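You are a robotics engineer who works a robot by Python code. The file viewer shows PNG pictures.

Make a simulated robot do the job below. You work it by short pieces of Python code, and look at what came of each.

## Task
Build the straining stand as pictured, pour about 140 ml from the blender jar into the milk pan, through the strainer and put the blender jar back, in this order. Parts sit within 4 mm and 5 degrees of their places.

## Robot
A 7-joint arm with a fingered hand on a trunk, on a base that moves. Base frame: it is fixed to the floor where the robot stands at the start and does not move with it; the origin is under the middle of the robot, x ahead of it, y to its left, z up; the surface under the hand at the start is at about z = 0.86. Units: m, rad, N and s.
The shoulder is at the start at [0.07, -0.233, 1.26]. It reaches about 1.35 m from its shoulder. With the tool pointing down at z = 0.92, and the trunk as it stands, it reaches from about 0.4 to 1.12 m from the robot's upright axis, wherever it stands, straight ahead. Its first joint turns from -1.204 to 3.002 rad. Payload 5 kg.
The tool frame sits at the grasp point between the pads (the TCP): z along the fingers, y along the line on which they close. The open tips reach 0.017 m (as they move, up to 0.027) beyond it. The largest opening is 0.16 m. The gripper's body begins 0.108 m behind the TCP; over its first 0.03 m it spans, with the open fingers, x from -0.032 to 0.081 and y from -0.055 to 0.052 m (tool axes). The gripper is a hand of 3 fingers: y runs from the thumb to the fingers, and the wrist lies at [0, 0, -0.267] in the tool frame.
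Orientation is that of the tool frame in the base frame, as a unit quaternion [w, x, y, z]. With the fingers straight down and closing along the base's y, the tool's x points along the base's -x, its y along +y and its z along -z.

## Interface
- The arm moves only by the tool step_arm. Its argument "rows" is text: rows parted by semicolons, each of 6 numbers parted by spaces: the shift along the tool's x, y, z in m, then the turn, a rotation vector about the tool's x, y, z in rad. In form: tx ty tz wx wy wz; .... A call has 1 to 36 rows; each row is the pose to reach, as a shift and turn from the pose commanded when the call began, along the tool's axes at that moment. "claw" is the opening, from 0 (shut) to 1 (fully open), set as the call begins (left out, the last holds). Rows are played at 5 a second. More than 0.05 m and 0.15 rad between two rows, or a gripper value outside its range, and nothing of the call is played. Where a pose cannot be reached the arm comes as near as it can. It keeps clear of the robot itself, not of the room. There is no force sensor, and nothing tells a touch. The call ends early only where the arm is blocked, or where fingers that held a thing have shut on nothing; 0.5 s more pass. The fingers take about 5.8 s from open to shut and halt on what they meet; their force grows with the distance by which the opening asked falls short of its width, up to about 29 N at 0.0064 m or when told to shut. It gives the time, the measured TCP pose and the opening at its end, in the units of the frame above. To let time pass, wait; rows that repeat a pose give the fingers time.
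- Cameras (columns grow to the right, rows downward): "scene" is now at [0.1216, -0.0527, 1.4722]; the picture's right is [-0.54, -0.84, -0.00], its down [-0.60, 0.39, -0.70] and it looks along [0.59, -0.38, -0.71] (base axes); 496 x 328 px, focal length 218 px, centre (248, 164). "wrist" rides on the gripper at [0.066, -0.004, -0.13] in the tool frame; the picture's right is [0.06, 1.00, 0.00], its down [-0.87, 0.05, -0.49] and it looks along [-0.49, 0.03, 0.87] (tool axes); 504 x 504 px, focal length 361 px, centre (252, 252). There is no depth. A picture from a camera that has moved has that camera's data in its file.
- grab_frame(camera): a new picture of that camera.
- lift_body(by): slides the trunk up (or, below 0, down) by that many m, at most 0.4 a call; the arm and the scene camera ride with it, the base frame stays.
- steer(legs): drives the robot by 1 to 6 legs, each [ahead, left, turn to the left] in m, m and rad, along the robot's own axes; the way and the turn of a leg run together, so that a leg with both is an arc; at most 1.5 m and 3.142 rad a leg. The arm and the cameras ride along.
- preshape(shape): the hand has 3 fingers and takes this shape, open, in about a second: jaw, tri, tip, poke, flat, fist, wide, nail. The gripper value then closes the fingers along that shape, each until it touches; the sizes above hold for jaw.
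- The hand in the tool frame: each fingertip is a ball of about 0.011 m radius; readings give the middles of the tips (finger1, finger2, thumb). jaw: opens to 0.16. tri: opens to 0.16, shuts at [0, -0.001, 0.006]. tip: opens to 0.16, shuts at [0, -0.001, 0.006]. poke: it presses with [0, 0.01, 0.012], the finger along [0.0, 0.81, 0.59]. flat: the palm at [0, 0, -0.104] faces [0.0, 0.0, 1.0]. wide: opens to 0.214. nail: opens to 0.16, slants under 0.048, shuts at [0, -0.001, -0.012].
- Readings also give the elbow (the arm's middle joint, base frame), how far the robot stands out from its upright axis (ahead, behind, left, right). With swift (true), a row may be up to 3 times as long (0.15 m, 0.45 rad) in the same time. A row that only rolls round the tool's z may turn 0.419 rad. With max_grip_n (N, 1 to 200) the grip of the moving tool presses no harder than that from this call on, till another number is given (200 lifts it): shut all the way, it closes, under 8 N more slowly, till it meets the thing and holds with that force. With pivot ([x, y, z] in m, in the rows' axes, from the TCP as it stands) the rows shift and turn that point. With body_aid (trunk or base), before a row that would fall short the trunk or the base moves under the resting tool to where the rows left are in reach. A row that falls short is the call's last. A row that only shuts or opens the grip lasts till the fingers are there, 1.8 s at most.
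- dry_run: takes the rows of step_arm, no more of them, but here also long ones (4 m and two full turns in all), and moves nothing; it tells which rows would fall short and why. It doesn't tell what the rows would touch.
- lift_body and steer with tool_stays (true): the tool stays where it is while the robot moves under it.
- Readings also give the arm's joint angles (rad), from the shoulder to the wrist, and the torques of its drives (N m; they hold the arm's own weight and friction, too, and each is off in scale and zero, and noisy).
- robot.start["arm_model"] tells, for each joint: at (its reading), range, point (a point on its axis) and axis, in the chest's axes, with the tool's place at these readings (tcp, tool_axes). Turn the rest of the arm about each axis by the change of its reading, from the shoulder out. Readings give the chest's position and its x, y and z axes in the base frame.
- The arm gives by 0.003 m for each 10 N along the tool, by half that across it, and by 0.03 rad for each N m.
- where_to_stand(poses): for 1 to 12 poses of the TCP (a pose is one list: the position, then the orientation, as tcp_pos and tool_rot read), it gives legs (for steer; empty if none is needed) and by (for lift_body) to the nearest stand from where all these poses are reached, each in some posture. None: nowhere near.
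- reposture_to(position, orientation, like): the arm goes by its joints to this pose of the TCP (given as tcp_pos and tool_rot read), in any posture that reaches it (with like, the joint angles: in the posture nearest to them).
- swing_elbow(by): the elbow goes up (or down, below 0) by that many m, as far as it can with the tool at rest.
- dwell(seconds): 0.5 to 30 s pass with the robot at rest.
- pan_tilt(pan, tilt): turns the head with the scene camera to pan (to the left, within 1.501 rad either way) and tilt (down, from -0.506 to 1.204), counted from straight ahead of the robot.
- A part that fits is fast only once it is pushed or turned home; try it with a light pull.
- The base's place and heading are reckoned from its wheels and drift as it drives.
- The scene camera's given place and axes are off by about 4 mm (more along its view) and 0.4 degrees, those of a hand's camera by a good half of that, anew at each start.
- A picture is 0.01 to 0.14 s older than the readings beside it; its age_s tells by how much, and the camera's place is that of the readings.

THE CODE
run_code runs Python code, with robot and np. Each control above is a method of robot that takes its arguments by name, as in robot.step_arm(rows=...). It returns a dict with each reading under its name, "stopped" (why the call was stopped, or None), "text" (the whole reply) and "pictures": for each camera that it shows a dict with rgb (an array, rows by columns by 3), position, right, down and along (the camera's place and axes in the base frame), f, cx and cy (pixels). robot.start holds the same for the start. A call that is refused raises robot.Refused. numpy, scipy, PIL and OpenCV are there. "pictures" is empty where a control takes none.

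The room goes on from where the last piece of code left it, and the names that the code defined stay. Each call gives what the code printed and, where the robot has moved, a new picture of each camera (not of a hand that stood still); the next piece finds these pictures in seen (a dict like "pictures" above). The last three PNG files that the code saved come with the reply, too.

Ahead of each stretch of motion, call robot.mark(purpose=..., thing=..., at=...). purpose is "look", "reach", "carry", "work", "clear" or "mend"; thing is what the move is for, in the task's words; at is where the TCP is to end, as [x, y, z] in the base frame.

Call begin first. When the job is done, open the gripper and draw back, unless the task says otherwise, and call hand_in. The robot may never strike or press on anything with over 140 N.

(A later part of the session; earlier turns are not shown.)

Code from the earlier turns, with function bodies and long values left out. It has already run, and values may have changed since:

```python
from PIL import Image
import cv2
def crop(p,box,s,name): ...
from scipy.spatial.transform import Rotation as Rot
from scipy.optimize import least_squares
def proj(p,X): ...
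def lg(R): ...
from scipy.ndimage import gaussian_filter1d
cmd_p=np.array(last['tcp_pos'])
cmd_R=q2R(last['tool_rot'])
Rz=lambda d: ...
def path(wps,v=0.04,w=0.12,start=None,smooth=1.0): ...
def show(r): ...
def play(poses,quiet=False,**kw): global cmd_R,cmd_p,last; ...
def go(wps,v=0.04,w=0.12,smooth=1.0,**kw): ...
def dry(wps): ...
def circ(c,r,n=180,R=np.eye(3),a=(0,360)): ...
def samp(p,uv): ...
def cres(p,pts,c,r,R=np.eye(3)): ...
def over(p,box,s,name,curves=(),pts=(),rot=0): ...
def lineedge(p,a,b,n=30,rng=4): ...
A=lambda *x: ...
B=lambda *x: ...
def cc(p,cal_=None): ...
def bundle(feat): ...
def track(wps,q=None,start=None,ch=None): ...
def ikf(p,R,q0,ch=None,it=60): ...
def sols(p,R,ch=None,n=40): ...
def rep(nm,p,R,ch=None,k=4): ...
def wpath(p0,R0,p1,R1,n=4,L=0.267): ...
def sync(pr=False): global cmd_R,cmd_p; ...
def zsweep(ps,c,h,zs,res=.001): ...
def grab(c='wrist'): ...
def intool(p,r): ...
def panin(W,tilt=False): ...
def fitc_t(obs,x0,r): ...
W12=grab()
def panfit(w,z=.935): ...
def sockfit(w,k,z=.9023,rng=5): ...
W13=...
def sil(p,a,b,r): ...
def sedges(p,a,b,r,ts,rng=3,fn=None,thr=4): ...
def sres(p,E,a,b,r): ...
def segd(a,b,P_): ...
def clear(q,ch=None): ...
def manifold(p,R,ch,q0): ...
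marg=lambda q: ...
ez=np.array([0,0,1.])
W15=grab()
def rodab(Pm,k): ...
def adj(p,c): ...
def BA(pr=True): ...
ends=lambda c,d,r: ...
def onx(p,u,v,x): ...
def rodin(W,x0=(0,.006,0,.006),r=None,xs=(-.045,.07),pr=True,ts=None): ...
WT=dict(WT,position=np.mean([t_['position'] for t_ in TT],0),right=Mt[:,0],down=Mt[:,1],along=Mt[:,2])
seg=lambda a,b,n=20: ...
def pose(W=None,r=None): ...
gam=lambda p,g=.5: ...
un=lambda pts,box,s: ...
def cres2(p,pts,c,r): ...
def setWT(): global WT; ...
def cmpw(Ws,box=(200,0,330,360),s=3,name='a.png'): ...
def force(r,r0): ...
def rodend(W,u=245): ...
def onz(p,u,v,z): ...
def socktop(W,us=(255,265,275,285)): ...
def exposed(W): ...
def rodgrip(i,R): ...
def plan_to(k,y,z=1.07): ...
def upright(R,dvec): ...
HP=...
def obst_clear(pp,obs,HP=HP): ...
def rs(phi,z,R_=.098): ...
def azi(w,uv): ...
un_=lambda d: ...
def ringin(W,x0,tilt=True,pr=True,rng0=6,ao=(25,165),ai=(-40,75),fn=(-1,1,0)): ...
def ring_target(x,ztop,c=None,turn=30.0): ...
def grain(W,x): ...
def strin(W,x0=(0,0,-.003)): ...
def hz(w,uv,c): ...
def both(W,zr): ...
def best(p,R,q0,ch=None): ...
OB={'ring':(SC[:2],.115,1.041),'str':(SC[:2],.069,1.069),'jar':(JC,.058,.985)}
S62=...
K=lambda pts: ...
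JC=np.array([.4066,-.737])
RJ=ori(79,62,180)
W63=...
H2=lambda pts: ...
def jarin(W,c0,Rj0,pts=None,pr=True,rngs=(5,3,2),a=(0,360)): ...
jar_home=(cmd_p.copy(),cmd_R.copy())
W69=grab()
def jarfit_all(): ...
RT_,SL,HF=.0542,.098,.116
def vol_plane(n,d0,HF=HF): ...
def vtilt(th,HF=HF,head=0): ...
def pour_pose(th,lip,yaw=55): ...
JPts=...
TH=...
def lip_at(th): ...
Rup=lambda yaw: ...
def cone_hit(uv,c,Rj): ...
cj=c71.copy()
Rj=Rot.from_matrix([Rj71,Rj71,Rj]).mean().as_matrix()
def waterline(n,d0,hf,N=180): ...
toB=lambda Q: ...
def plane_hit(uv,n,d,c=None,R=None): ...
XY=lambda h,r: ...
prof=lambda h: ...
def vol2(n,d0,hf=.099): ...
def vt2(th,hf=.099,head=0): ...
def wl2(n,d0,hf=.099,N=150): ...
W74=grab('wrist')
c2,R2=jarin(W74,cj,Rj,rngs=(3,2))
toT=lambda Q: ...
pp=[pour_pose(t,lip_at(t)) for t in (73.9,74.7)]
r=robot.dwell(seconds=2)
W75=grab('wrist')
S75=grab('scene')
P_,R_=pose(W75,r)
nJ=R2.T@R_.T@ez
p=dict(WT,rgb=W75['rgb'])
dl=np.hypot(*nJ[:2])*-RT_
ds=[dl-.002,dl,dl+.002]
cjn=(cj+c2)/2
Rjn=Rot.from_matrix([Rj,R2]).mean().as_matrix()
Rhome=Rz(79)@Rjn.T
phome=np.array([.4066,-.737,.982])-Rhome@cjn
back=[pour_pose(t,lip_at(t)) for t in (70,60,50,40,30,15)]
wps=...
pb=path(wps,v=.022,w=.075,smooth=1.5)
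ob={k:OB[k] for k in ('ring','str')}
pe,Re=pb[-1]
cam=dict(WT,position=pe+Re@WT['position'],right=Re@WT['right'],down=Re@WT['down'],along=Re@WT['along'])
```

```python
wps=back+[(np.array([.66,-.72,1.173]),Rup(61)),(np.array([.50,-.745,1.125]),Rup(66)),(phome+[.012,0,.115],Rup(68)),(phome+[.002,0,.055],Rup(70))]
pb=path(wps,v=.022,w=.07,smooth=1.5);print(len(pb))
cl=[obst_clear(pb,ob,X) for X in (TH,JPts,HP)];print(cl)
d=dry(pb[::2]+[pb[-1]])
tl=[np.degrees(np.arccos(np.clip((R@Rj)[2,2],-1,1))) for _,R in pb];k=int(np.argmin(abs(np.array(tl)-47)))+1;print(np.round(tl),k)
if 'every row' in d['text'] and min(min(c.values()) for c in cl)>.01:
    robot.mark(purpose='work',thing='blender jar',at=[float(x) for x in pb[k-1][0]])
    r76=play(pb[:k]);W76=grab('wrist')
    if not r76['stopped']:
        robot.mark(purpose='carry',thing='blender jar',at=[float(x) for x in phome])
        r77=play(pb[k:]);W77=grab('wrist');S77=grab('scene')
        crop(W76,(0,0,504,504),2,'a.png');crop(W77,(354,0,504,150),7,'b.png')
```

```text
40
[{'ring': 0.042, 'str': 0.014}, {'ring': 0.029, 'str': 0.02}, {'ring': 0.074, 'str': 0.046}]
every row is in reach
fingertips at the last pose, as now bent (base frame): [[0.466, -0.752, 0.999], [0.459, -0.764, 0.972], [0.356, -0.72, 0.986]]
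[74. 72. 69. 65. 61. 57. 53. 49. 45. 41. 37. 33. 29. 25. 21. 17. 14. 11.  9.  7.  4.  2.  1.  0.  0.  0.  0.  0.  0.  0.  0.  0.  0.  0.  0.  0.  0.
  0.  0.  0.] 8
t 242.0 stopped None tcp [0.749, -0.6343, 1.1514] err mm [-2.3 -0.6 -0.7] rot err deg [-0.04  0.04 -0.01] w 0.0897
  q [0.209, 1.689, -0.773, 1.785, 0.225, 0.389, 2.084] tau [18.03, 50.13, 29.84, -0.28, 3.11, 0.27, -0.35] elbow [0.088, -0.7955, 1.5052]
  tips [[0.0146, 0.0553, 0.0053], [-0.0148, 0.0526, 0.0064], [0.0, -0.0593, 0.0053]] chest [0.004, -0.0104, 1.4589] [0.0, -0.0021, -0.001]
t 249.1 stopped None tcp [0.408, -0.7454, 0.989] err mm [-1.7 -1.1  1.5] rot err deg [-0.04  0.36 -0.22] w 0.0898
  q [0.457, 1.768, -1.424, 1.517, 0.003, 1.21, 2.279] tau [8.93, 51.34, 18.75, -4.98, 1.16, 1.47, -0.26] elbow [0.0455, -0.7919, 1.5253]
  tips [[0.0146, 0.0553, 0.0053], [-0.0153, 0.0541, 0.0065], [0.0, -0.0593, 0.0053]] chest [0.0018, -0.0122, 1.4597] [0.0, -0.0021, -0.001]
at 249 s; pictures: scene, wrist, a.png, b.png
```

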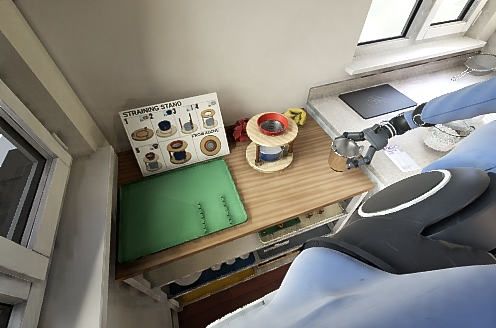

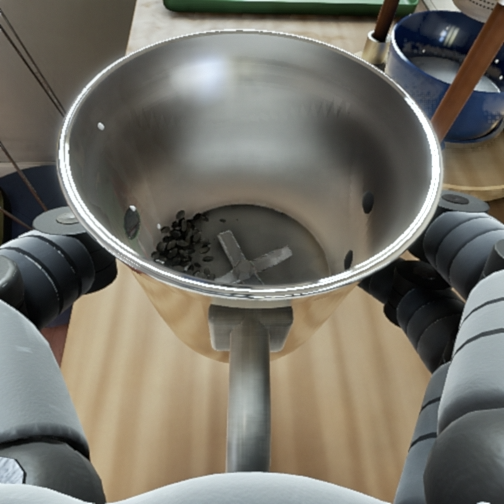

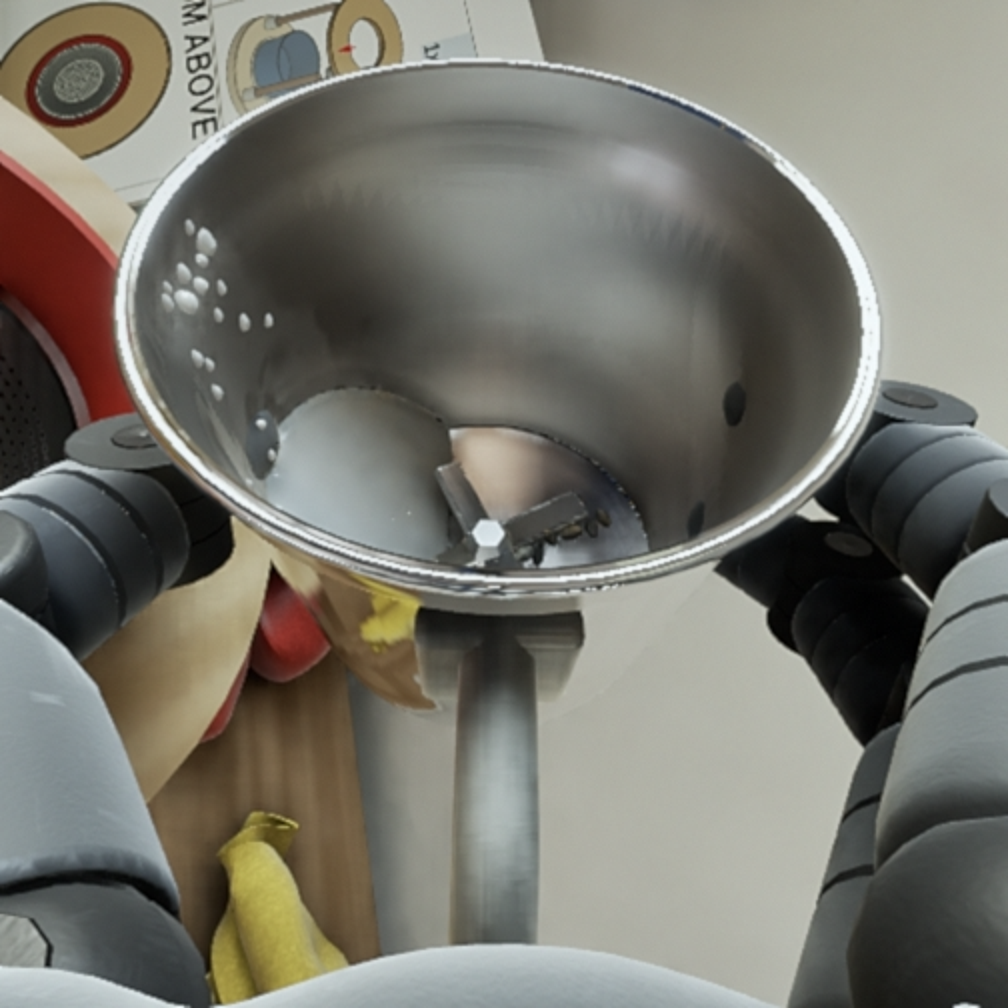

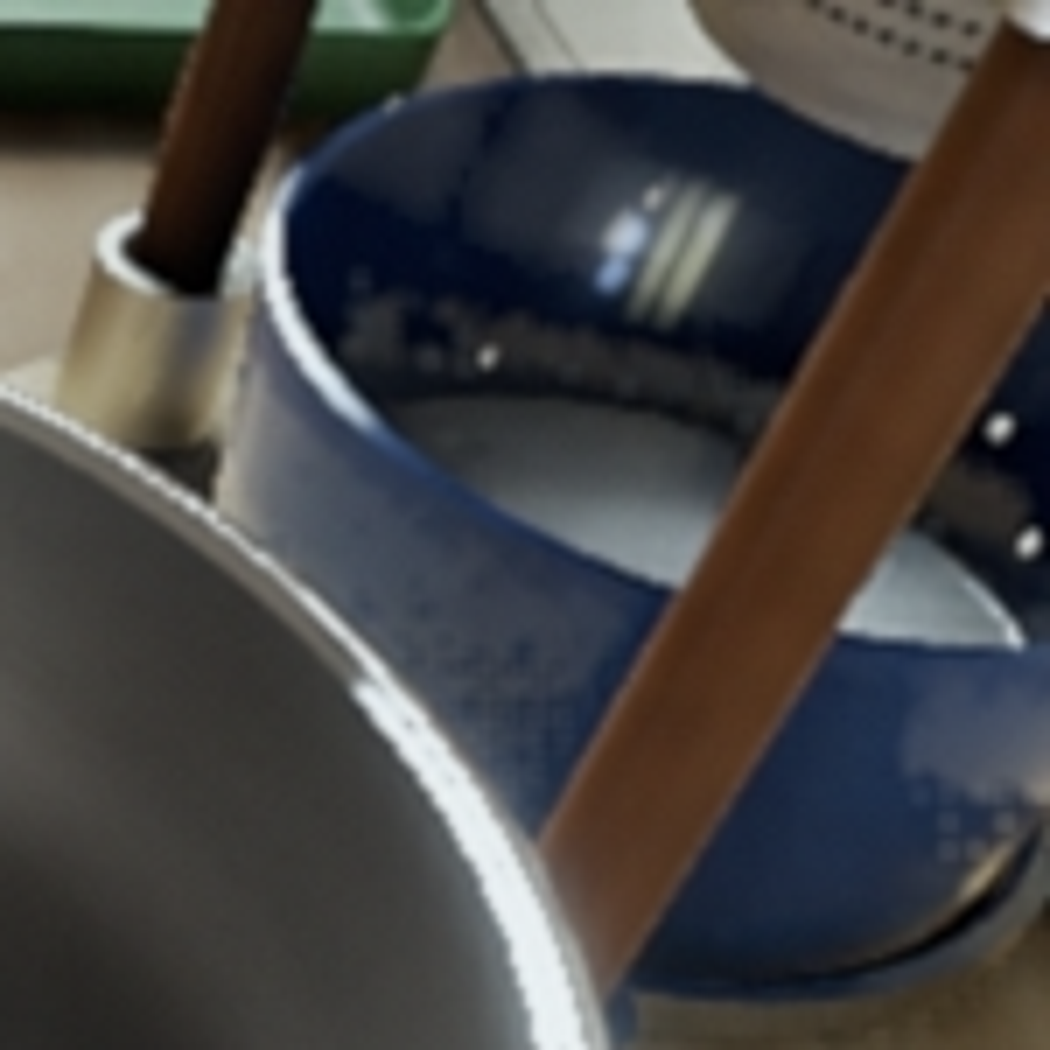

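```python
w=cc(W77);o_=np.array([354,0])
rim=np.array([(262,255),(272,205),(305,160),(360,118),(430,90),(510,76),(600,73),(690,80),(745,90)])/7+o_
rimin=np.array([(287,240),(300,305),(345,375),(410,440),(490,502),(570,548),(660,587),(850,636),(930,644),(1010,647)])/7+o_
wlp=np.array([(410,403),(470,395),(540,396),(610,403),(680,419),(735,438),(915,530),(965,568),(1000,602),(1022,637)])/7+o_
s_=least_squares(lambda y:np.r_[cres(w,rim,[y[0],y[1],.9375],y[2]),cres(w,rimin,[y[0],y[1],.9375],y[3])],[.678,-.574,.069,.066],diff_step=1e-4);print(s_.x,s_.fun.round(1))
pc=s_.x[:2]
s2=least_squares(lambda y:cres(w,wlp,[*pc,y[0]],y[1]),[.9,.06],diff_step=1e-4);print(s2.x,s2.fun.round(1))
for rr in (.056,.058,.06,.062,.064):
    s3=least_squares(lambda y:cres(w,wlp,[*pc,y[0]],rr),[.9],diff_step=1e-4);print(rr,s3.x,s3.fun.std().round(2))
over(w,(354,0,504,150),7,'a.png',[circ([*pc,.9375],s_.x[2]),circ([*pc,s2.x[0]],s2.x[1]),circ([*pc,.886],.0565)])
c3,R3=jarin(W77,cj,Rj,rngs=(3,2))
p=dict(WT,rgb=W77['rgb']);toT=lambda Q:c3+Q@R3.T
over(p,(130,180,350,300),6,'b.png',[toT(circ([0,0,-h],prof(h),160)) for h in (.092,.094,.099)])
print([(h,vol2(ez,-h)) for h in (.092,.093,.094,.095)])
P6,R6=pose(W76,r76);c6,Rj6=jarin(W76,cj,Rj,rngs=(3,2));n6=Rj6.T@R6.T@ez
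q6=np.array([(448,428),(420,405),(390,392),(355,388),(320,395),(295,412),(280,435),(268,475)])/2
for d_ in (-.074,-.076,-.078,-.080):
    Q=plane_hit(q6,n6,d_,c6,Rj6);print(d_,round(vol2(n6,d_)),((np.hypot(Q[:,0],Q[:,1])-prof(-Q[:,2]))*1e3).round(1))
```

```text
[ 0.6816 -0.569   0.0704  0.0666] [-0.1 -0.1  0.2 -0.1 -0.4 -0.3 -0.   0.3  0.7 -0.7  0.1  0.8  0.8  0.2 -0.3 -0.5 -0.4 -0.   0.1]
[0.8959 0.0587] [-0.2 -0.3 -0.2 -0.3 -0.1  0.3  0.4  0.1 -0.1  0.2]
0.056 [0.8976] 0.38
0.058 [0.8964] 0.26
0.06 [0.8952] 0.28
0.062 [0.894] 0.39
0.064 [0.8929] 0.52
rim in tool [ 47.1  -2.7 -17.2] turn [-0.4  0.2 -0.8] 0.73 120
[(0.092, 44.570541224534686), (0.093, 38.09559807887949), (0.094, 31.656730556812484), (0.095, 25.253837878325086)]
rim in tool [ 46.8  -2.7 -17.8] turn [0.1 0.2 0.1] 0.94 120
-0.074 38 [-1.3  1.1  1.5  0.8 -0.1 -0.8 -1.2 -1.1]
-0.076 31 [ 1.3  3.5  3.7  2.8  1.7  0.7 -0.  -0.3]
-0.078 25 [3.8 6.  5.9 4.8 3.4 2.2 1.2 0.6]
-0.08 20 [6.  8.4 8.2 6.8 5.2 3.7 2.5 1.6]
at 249 s; pictures: a.png, b.png
```

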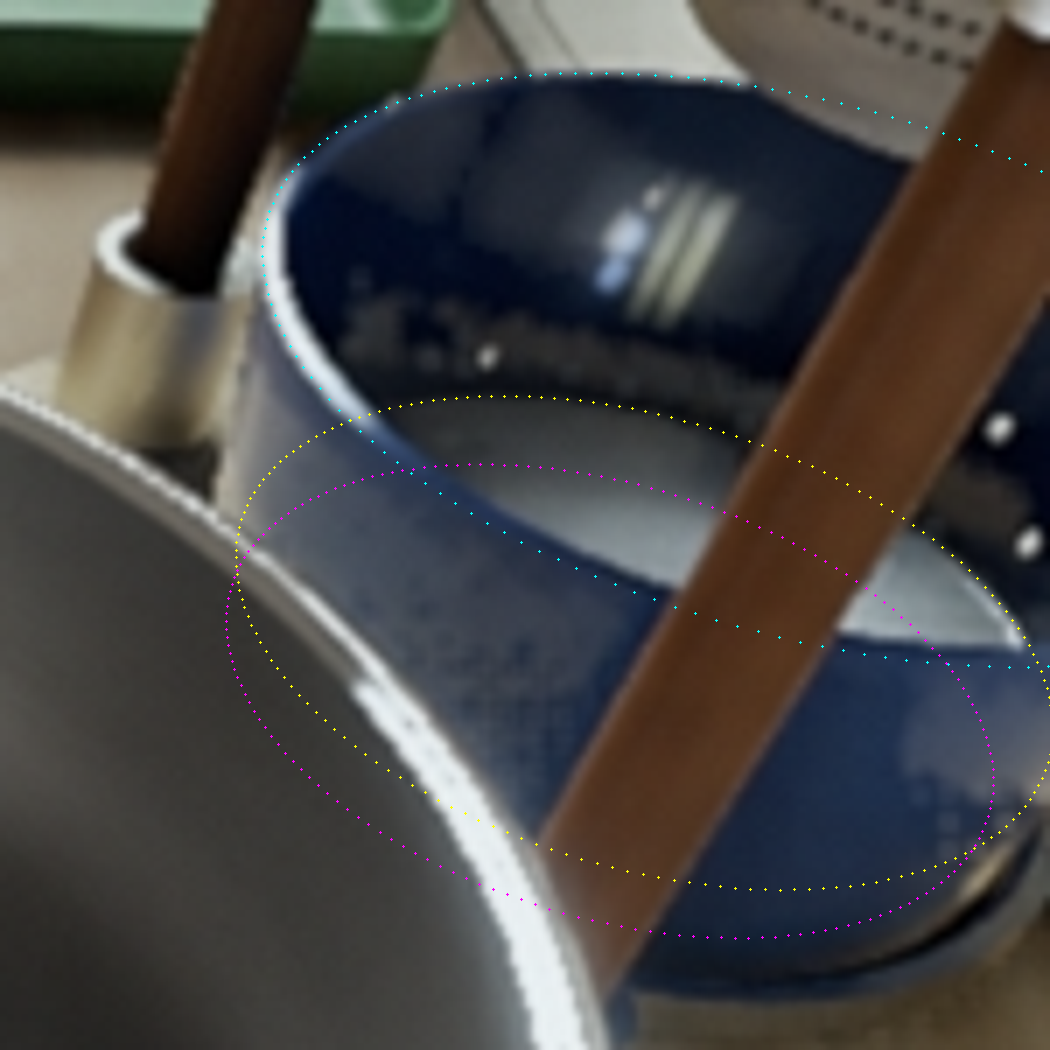

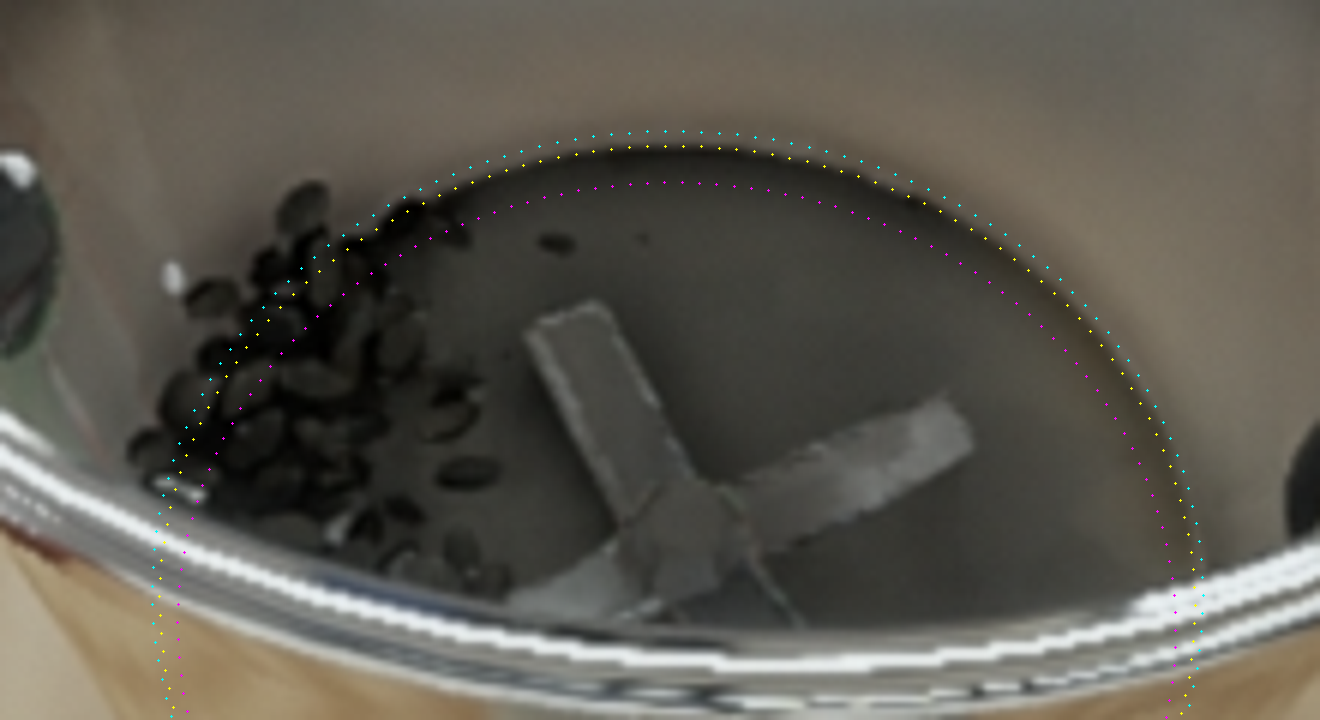

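```python
out=[]
for i in range(0,72):
    n='W%d'%i
    if n not in globals():continue
    q=cc(globals()[n]);X=np.array([.678,-.574,.91]);dz=(X-q['position'])@q['along'];u=proj(q,X)
    if dz>0 and 20<u[0]<490 and 20<u[1]<490:out.append((n,u.round(),round(dz,3)))
print(out)
tiles=[]
for n,u,dz in out:
    h=int(.1*361/dz);im=Image.fromarray((255*(globals()[n]['rgb']/255.)**.55).astype(np.uint8)).crop((int(u[0]-h),int(u[1]-h),int(u[0]+h),int(u[1]+h))).resize((220,220),Image.BICUBIC);a=np.array(im);cv2.putText(a,n,(3,15),0,.55,(255,0,0),2);tiles.append(a)
while len(tiles)%7:tiles.append(np.zeros((220,220,3),np.uint8))
Image.fromarray(np.vstack([np.hstack(tiles[i:i+7]) for i in range(0,len(tiles),7)])).save('a.png')
```

```text
[('W0', array([291., 251.]), np.float64(0.582)), ('W1', array([ 35., 268.]), np.float64(0.531)), ('W4', array([ 56., 428.]), np.float64(0.334)), ('W5', array([ 30., 477.]), np.float64(0.298)), ('W6', array([ 73., 399.]), np.float64(0.363)), ('W11', array([256., 200.]), np.float64(0.186)), ('W12', array([246., 221.]), np.float64(0.164)), ('W13', array([248., 175.]), np.float64(0.227)), ('W15', array([250., 120.]), np.float64(0.401)), ('W35', array([139.,  51.]), np.float64(0.186)), ('W36', array([142.,  66.]), np.float64(0.189)), ('W37', array([139.,  52.]), np.float64(0.186)), ('W38', array([140.,  59.]), np.float64(0.187)), ('W52', array([152., 136.]), np.float64(0.292)), ('W53', array([141., 144.]), np.float64(0.268)), ('W54', array([137., 145.]), np.float64(0.259)), ('W55', array([156., 132.]), np.float64(0.305)), ('W59', array([249., 135.]), np.float64(0.325)), ('W60', array([248., 143.]), np.float64(0.283)), ('W61', array([251., 128.]), np.float64(0.34)), ('W63', array([478.,  71.]), np.float64(0.377))]
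at 249 s; pictures: a.png
```

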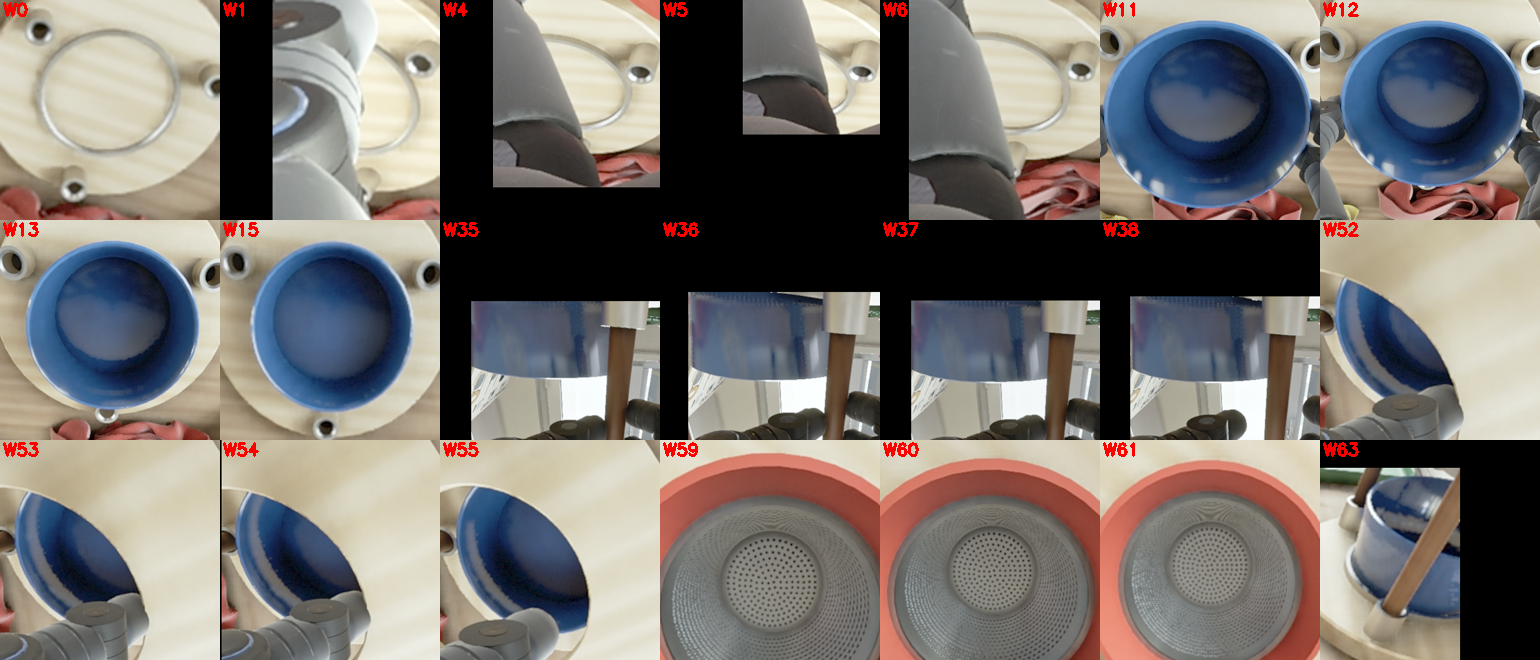

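```python
def G(p,g=.5):return dict(cc(p),rgb=(255*(p['rgb']/255.)**g).astype(np.uint8))
def radial(p,c,r,rng,a=(0,360),N=90):
    uv=proj(p,circ(c,r,N,np.eye(3),a));nr=uv-proj(p,circ(c,r*.9,N,np.eye(3),a));nr/=np.linalg.norm(nr,axis=1)[:,None]
    s=np.arange(-rng-3,rng+3,.2);V=samp(p,uv[:,None]+s[None,:,None]*nr[:,None])
    V=gaussian_filter1d(V,.8,axis=0,mode='nearest');En=(gaussian_filter1d(V,4,axis=1,order=1)**2).sum(-1);En[:,abs(s)>rng]=0
    return uv+s[En.argmax(1)][:,None]*nr
PP=[G(W12),G(W13),G(W15)]
rimE=[radial(p,[.678,-.574,.9375],.069,4) for p in PP]
flE=[radial(p,[.678,-.574,.886],.0565,4) for p in PP]
f=lambda y,E:np.concatenate([cres(p,e,y[:3],y[3]) for p,e in zip(PP,E)])
a_=least_squares(f,[.678,-.574,.9375,.069],args=(rimE,),loss='soft_l1',f_scale=.5,diff_step=1e-4);print('rim',a_.x,np.median(abs(a_.fun)))
b_=least_squares(f,[.678,-.574,.886,.0565],args=(flE,),loss='soft_l1',f_scale=.5,diff_step=1e-4);print('floor',b_.x,np.median(abs(b_.fun)))
for p,e,e2 in zip(PP,rimE,flE):
    u=least_squares(lambda y:cres(p,e,y[:3],a_.x[3]),a_.x[:3],loss='soft_l1',f_scale=.5,diff_step=1e-4).x
    v=least_squares(lambda y:cres(p,e2,[u[0],u[1],y[0]],y[1]),b_.x[2:],loss='soft_l1',f_scale=.5,diff_step=1e-4).x;print(u,v,u[2]-v[0],p['position'])
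over(PP[1],(90,20,410,340),3,'a.png',[circ(a_.x[:3],a_.x[3]),circ(b_.x[:3],b_.x[3])],flE[1])
over(G(W77,.6),(354,0,504,200),6,'b.png',[circ([*pc,.9375],s_.x[2]),circ([*pc,.88],.061),circ([*pc,.88],.115),circ([*pc,.862],.115)])
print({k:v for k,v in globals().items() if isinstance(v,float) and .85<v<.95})
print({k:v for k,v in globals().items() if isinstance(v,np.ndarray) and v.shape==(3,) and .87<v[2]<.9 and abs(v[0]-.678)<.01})
```

```text
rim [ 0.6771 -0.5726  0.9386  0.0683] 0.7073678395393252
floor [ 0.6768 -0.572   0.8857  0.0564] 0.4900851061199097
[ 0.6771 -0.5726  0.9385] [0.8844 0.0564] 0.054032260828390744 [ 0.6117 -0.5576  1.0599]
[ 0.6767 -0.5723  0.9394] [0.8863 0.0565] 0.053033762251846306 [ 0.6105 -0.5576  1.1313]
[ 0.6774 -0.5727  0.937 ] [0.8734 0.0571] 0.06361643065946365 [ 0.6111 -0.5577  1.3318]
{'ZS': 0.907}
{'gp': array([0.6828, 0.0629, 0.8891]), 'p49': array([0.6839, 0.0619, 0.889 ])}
at 249 s; pictures: a.png, b.png
```

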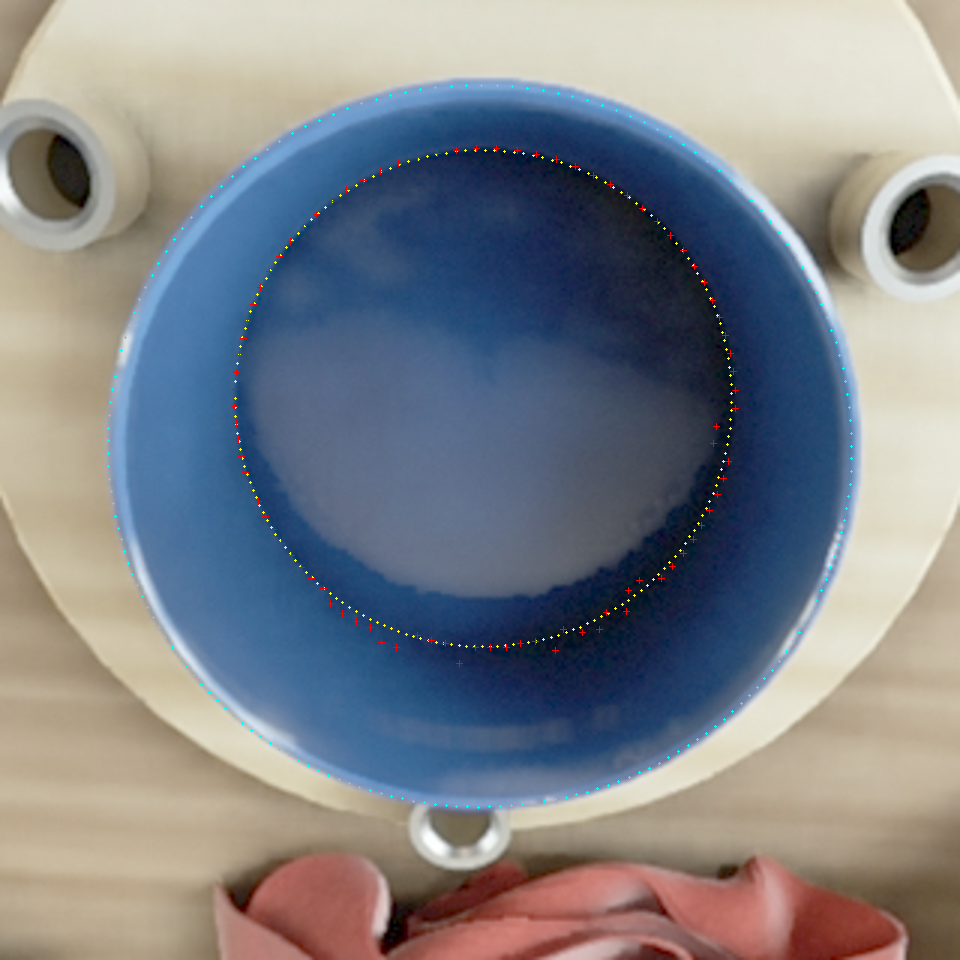

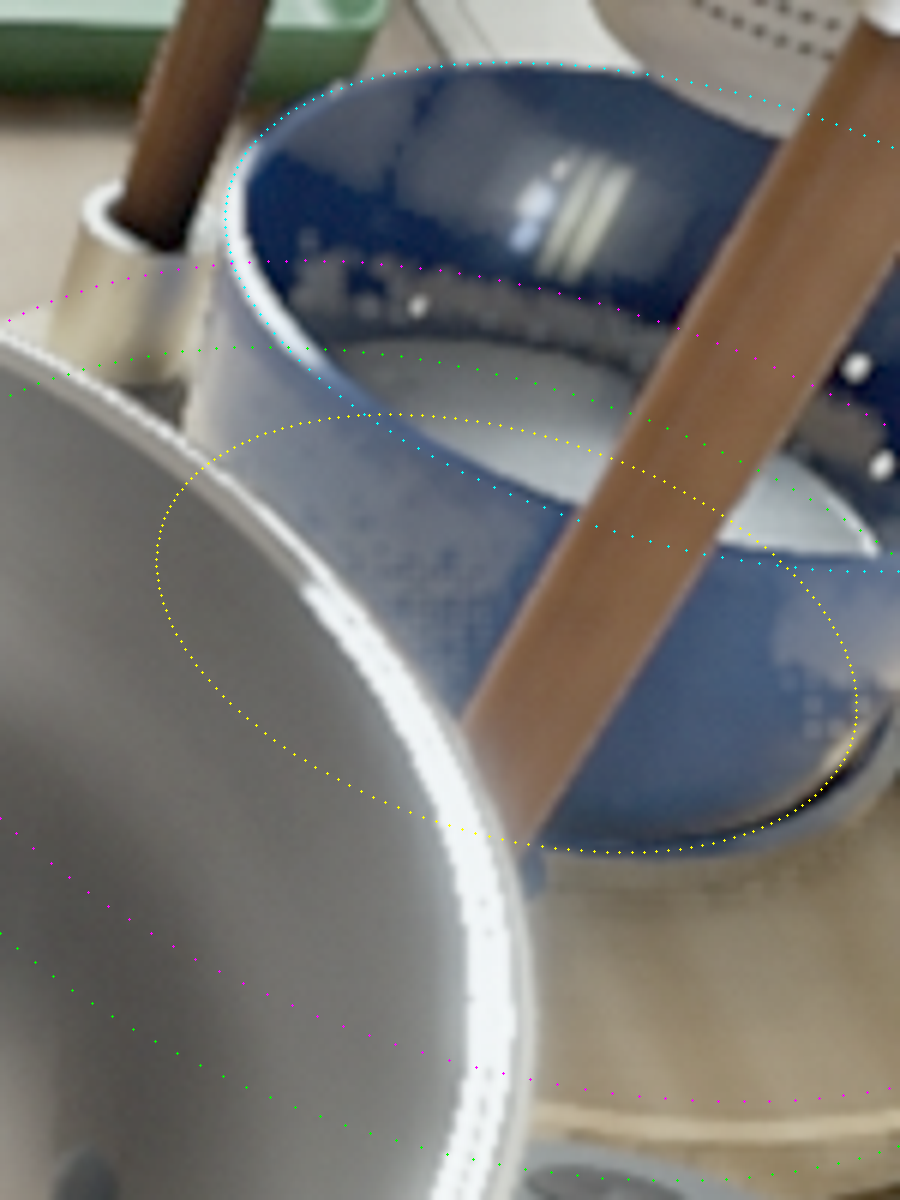

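```python
cjn=(cj+c2+2*c3)/4;Rjn=Rot.from_matrix([Rj,R2,R3,R3]).mean().as_matrix()
Rhome=Rz(79)@Rjn.T;phome=np.array([.4066,-.737,.982])-Rhome@cjn;print(phome,np.degrees(lg(Rhome@RJ.T)))
# rim's height when it last stood on the table, by the same method
c69,R69=jarin(W69,cj,Rj);w69=cc(W69);M=np.stack([w69['right'],w69['down'],w69['along']],1)@np.stack([WT['right'],WT['down'],WT['along']],1).T
rim0=w69['position']+M@(c69-WT['position']);print(rim0,(M@R69)[:,2])
phome[2]+=np.clip(rim0[2]-.982,-.003,.003)
robot.mark(purpose='carry',thing='blender jar',at=[float(x) for x in phome])
r78=go([(phome+[0,0,.012],Rhome),(phome+[0,0,-.0015],Rhome,.0035)],v=.012,w=.05,smooth=.7)
W78=grab('wrist');S78=grab('scene');c4,R4=jarin(W78,c3,R3,rngs=(3,2));P_,R_=pose(W78,r78);print(P_+R_@c4,(R_@R4)[:,2]);print(force(r78,r77))
Image.fromarray(np.hstack([W69['rgb'],W78['rgb']])).resize((1512,756),Image.BICUBIC).save('a.png')
```

```text
[ 0.4074 -0.7445  0.9324] [-0.4853  0.641  -0.1355]
rim in tool [ 47.2  -2.7 -16.8] turn [-0.3  0.  -0.6] 0.75 120
[ 0.4057 -0.733   0.9806] [-0.0108 -0.0091  0.9998]
t 251.2 stopped None tcp [0.4109, -0.7463, 0.9317] err mm [ 3.5 -1.8  2.2] rot err deg [ 0.07  0.13 -0.16] w 0.0898
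  q [-0.113, 1.63, -0.778, 1.339, -0.543, 1.3, 1.759] tau [10.93, 54.36, 14.55, -6.21, 0.07, 0.46, -0.02] elbow [0.0944, -0.7926, 1.4623]
  tips [[0.0146, 0.0553, 0.0053], [-0.0153, 0.0541, 0.0065], [0.0, -0.0593, 0.0053]] chest [0.0023, -0.0119, 1.4599] [0.0, -0.0021, -0.001]
rim in tool [ 47.   -2.6 -17.4] turn [-0.   0.1 -0. ] 0.65 120
[ 0.4093 -0.7389  0.9815] [-0.0049 -0.0049  1.    ]
[5.8 4.6 1.8]
at 251 s; pictures: scene, wrist, a.png
```

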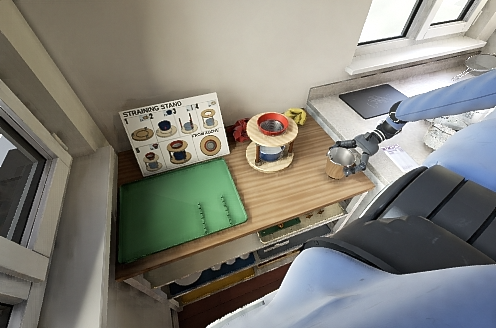

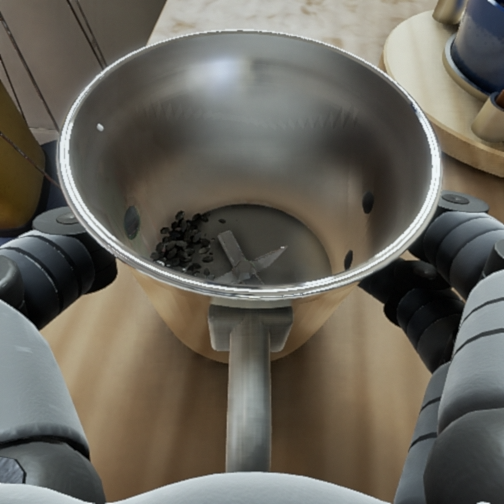

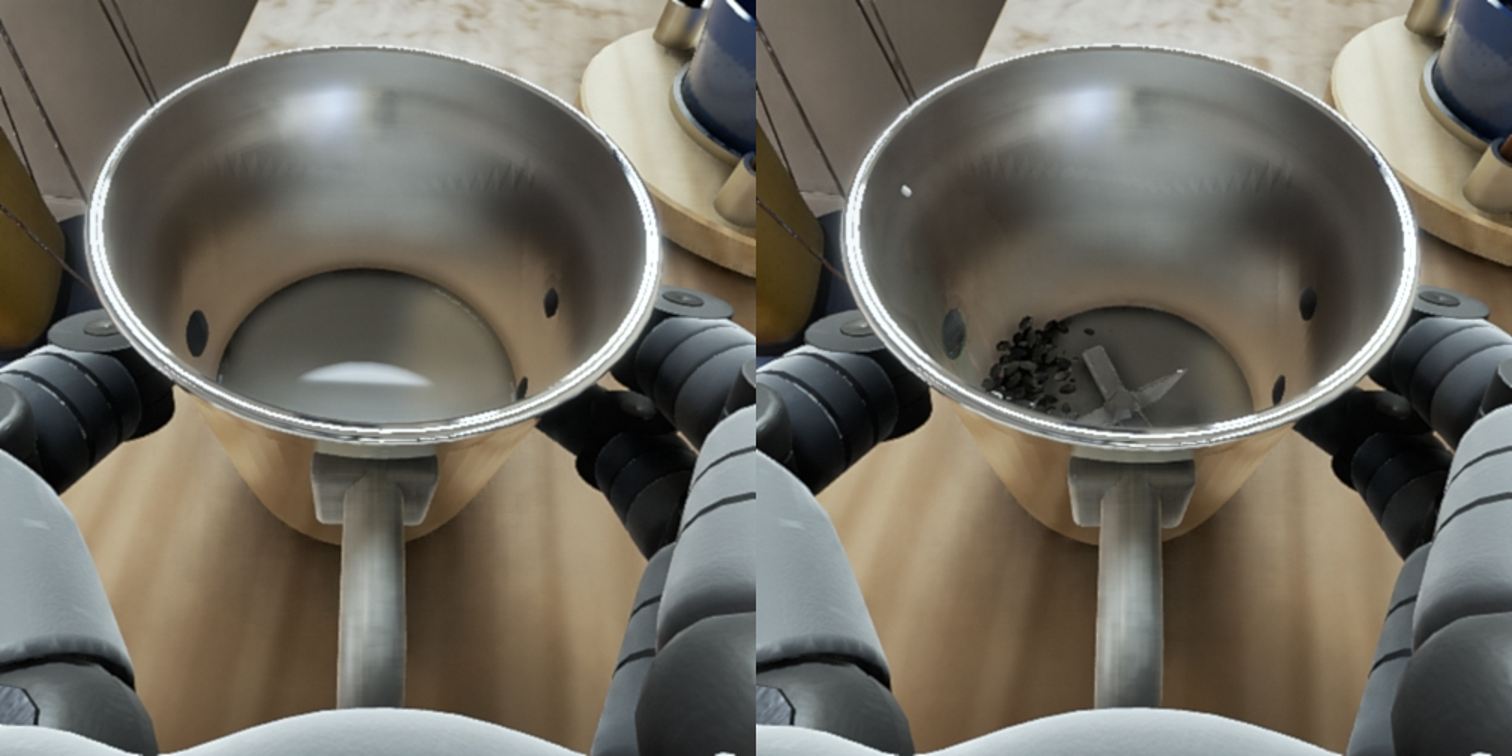

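```python
W79=grab('wrist');w79=cc(W79);M=np.stack([w79['right'],w79['down'],w79['along']],1)@np.stack([WT['right'],WT['down'],WT['along']],1).T
c5,R5=jarin(W79,c4,R4,rngs=(3,2));rimn=w79['position']+M@(c5-WT['position']);print(rimn)
if rimn[2]<.9828:
    pend=np.array([.392,-.815,1.04])
    robot.mark(purpose='clear',thing='blender jar',at=[float(x) for x in pend])
    r=play([(cmd_p,cmd_R)],claw=.85)
    if r['gripper_width']>.112 and not r['stopped']:
        r=go([(cmd_p-.075*cmd_R[:,2]+[0,0,.012],cmd_R),(pend,cmd_R)],v=.02,w=.08,smooth=1.)
    W80=grab('wrist');S80=grab('scene');crop(W80,(0,0,504,504),2,'a.png');crop(S80,(215,90,395,215),7,'b.png')
```

```text
rim in tool [ 47.   -2.8 -17.6] turn [-0.  -0.  -0.1] 0.77 120
[ 0.4081 -0.739   0.9819]
t 252.9 stopped None tcp [0.409, -0.7469, 0.9287] err mm [ 1.6 -2.4 -0.8] rot err deg [0.07 0.19 0.06] w 0.1338
  q [-0.159, 1.623, -0.726, 1.332, -0.571, 1.3, 1.735] tau [11.68, 55.54, 15.89, -4.99, 0.1, 1.2, -0.24] elbow [0.0974, -0.795, 1.4595]
  tips [[0.0145, 0.0776, 0.0057], [-0.0144, 0.078, 0.0068], [-0.0001, -0.0802, 0.005]] chest [0.0023, -0.0118, 1.4597] [0.0, -0.0021, -0.001]
t 255.8 stopped None tcp [0.3915, -0.8157, 1.0406] err mm [-0.5 -0.7  0.6] rot err deg [ 0.12  0.22 -0.02] w 0.1339
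  q [-0.075, 1.756, -0.813, 1.272, -0.738, 1.478, 1.585] tau [11.26, 57.64, 15.33, -8.22, 0.03, 1.25, -0.24] elbow [0.1028, -0.7892, 1.5339]
  tips [[0.0145, 0.0776, 0.0057], [-0.0144, 0.078, 0.0068], [-0.0001, -0.0802, 0.005]] chest [0.0022, -0.0121, 1.4597] [0.0, -0.0021, -0.001]
at 256 s; pictures: scene, wrist, a.png, b.png
```

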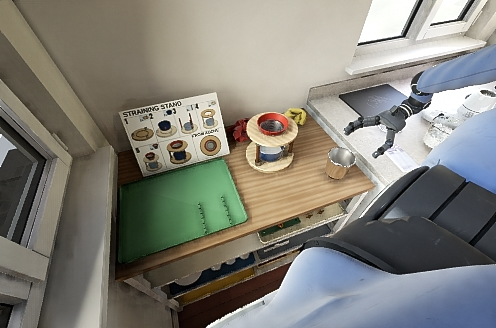

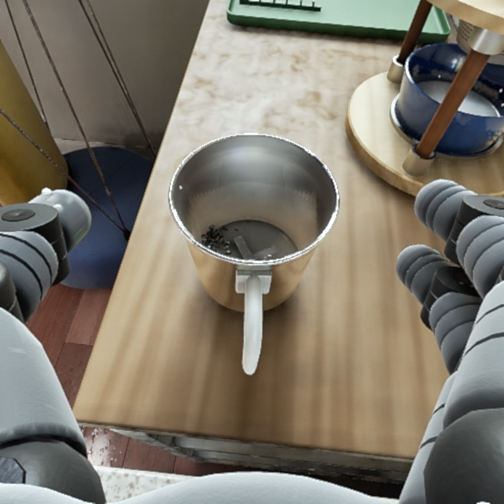

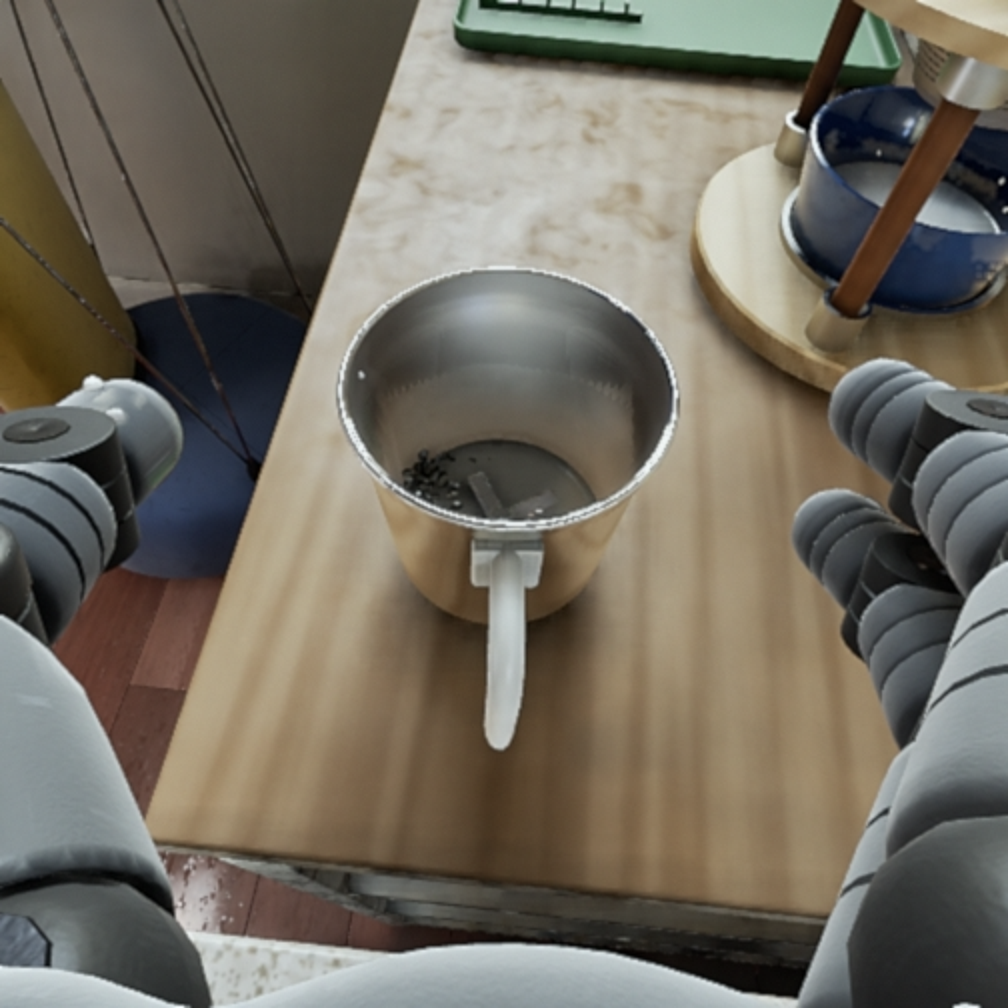

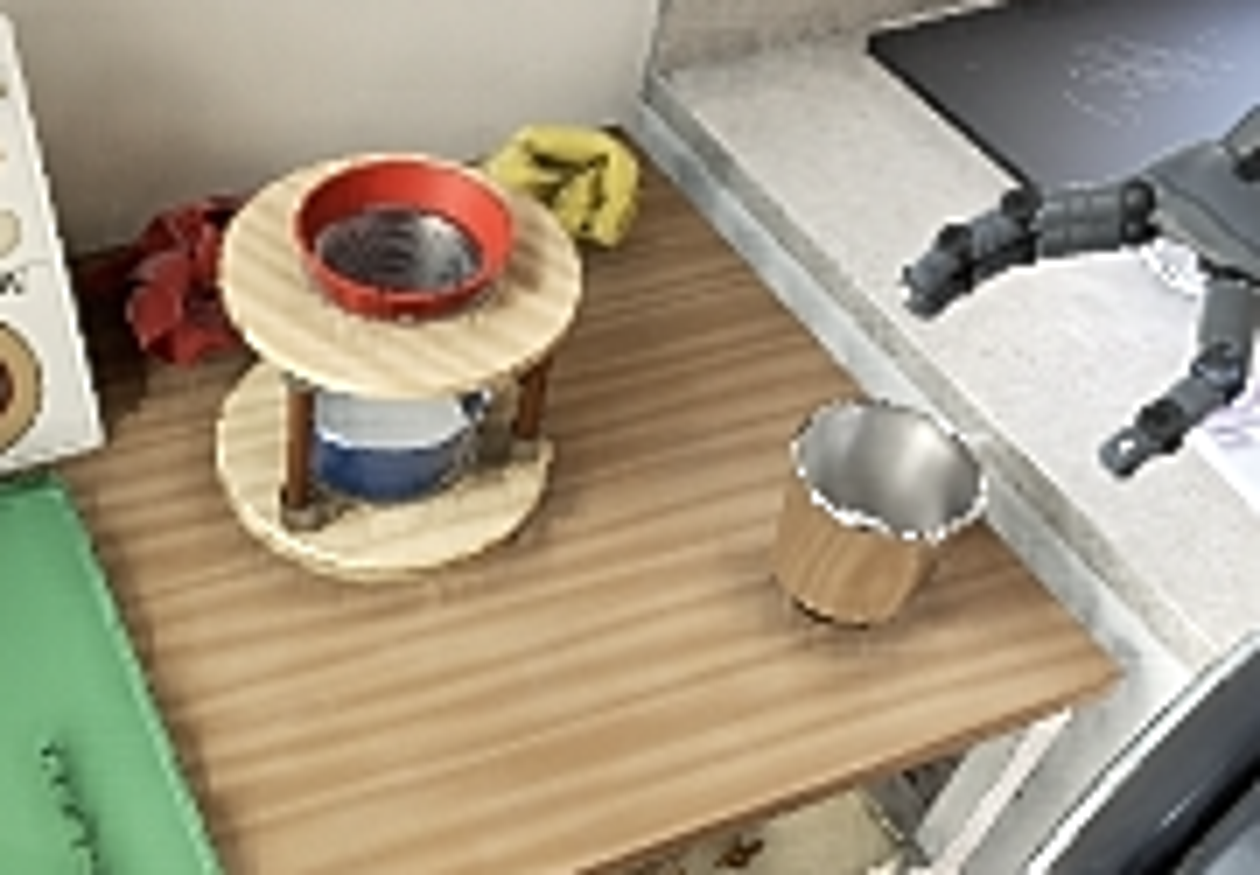

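```python
acc=np.mean([grab('scene')['rgb'].astype(float) for _ in range(3)],0).astype(np.uint8)
print(cc(S62)['position'],cc(S80)['position'])
Image.fromarray(np.vstack([S62['rgb'][95:195,220:385],acc[95:195,220:385]])).resize((1155,1400),Image.BICUBIC).save('a.png')
w=cc(W80);Image.fromarray(np.hstack([W63['rgb'][0:200,340:504],W80['rgb'][0:200,340:504]])).resize((1640,1000),Image.BICUBIC).save('b.png')
E=radial(dict(w),[.408,-.739,.982],.0565,4)
u=least_squares(lambda y:cres(w,E,y,.0565),[.408,-.739,.982],loss='soft_l1',f_scale=.7,diff_step=1e-4);print(u.x,np.median(abs(u.fun)))
crop(acc,(115,85,235,180),10,'c.png')
```

```text
[ 0.1173 -0.0552  1.667 ] [ 0.1184 -0.0563  1.6679]
[ 0.4098 -0.7336  0.9762] 0.1827003910239309
at 256 s; pictures: a.png, b.png, c.png
```

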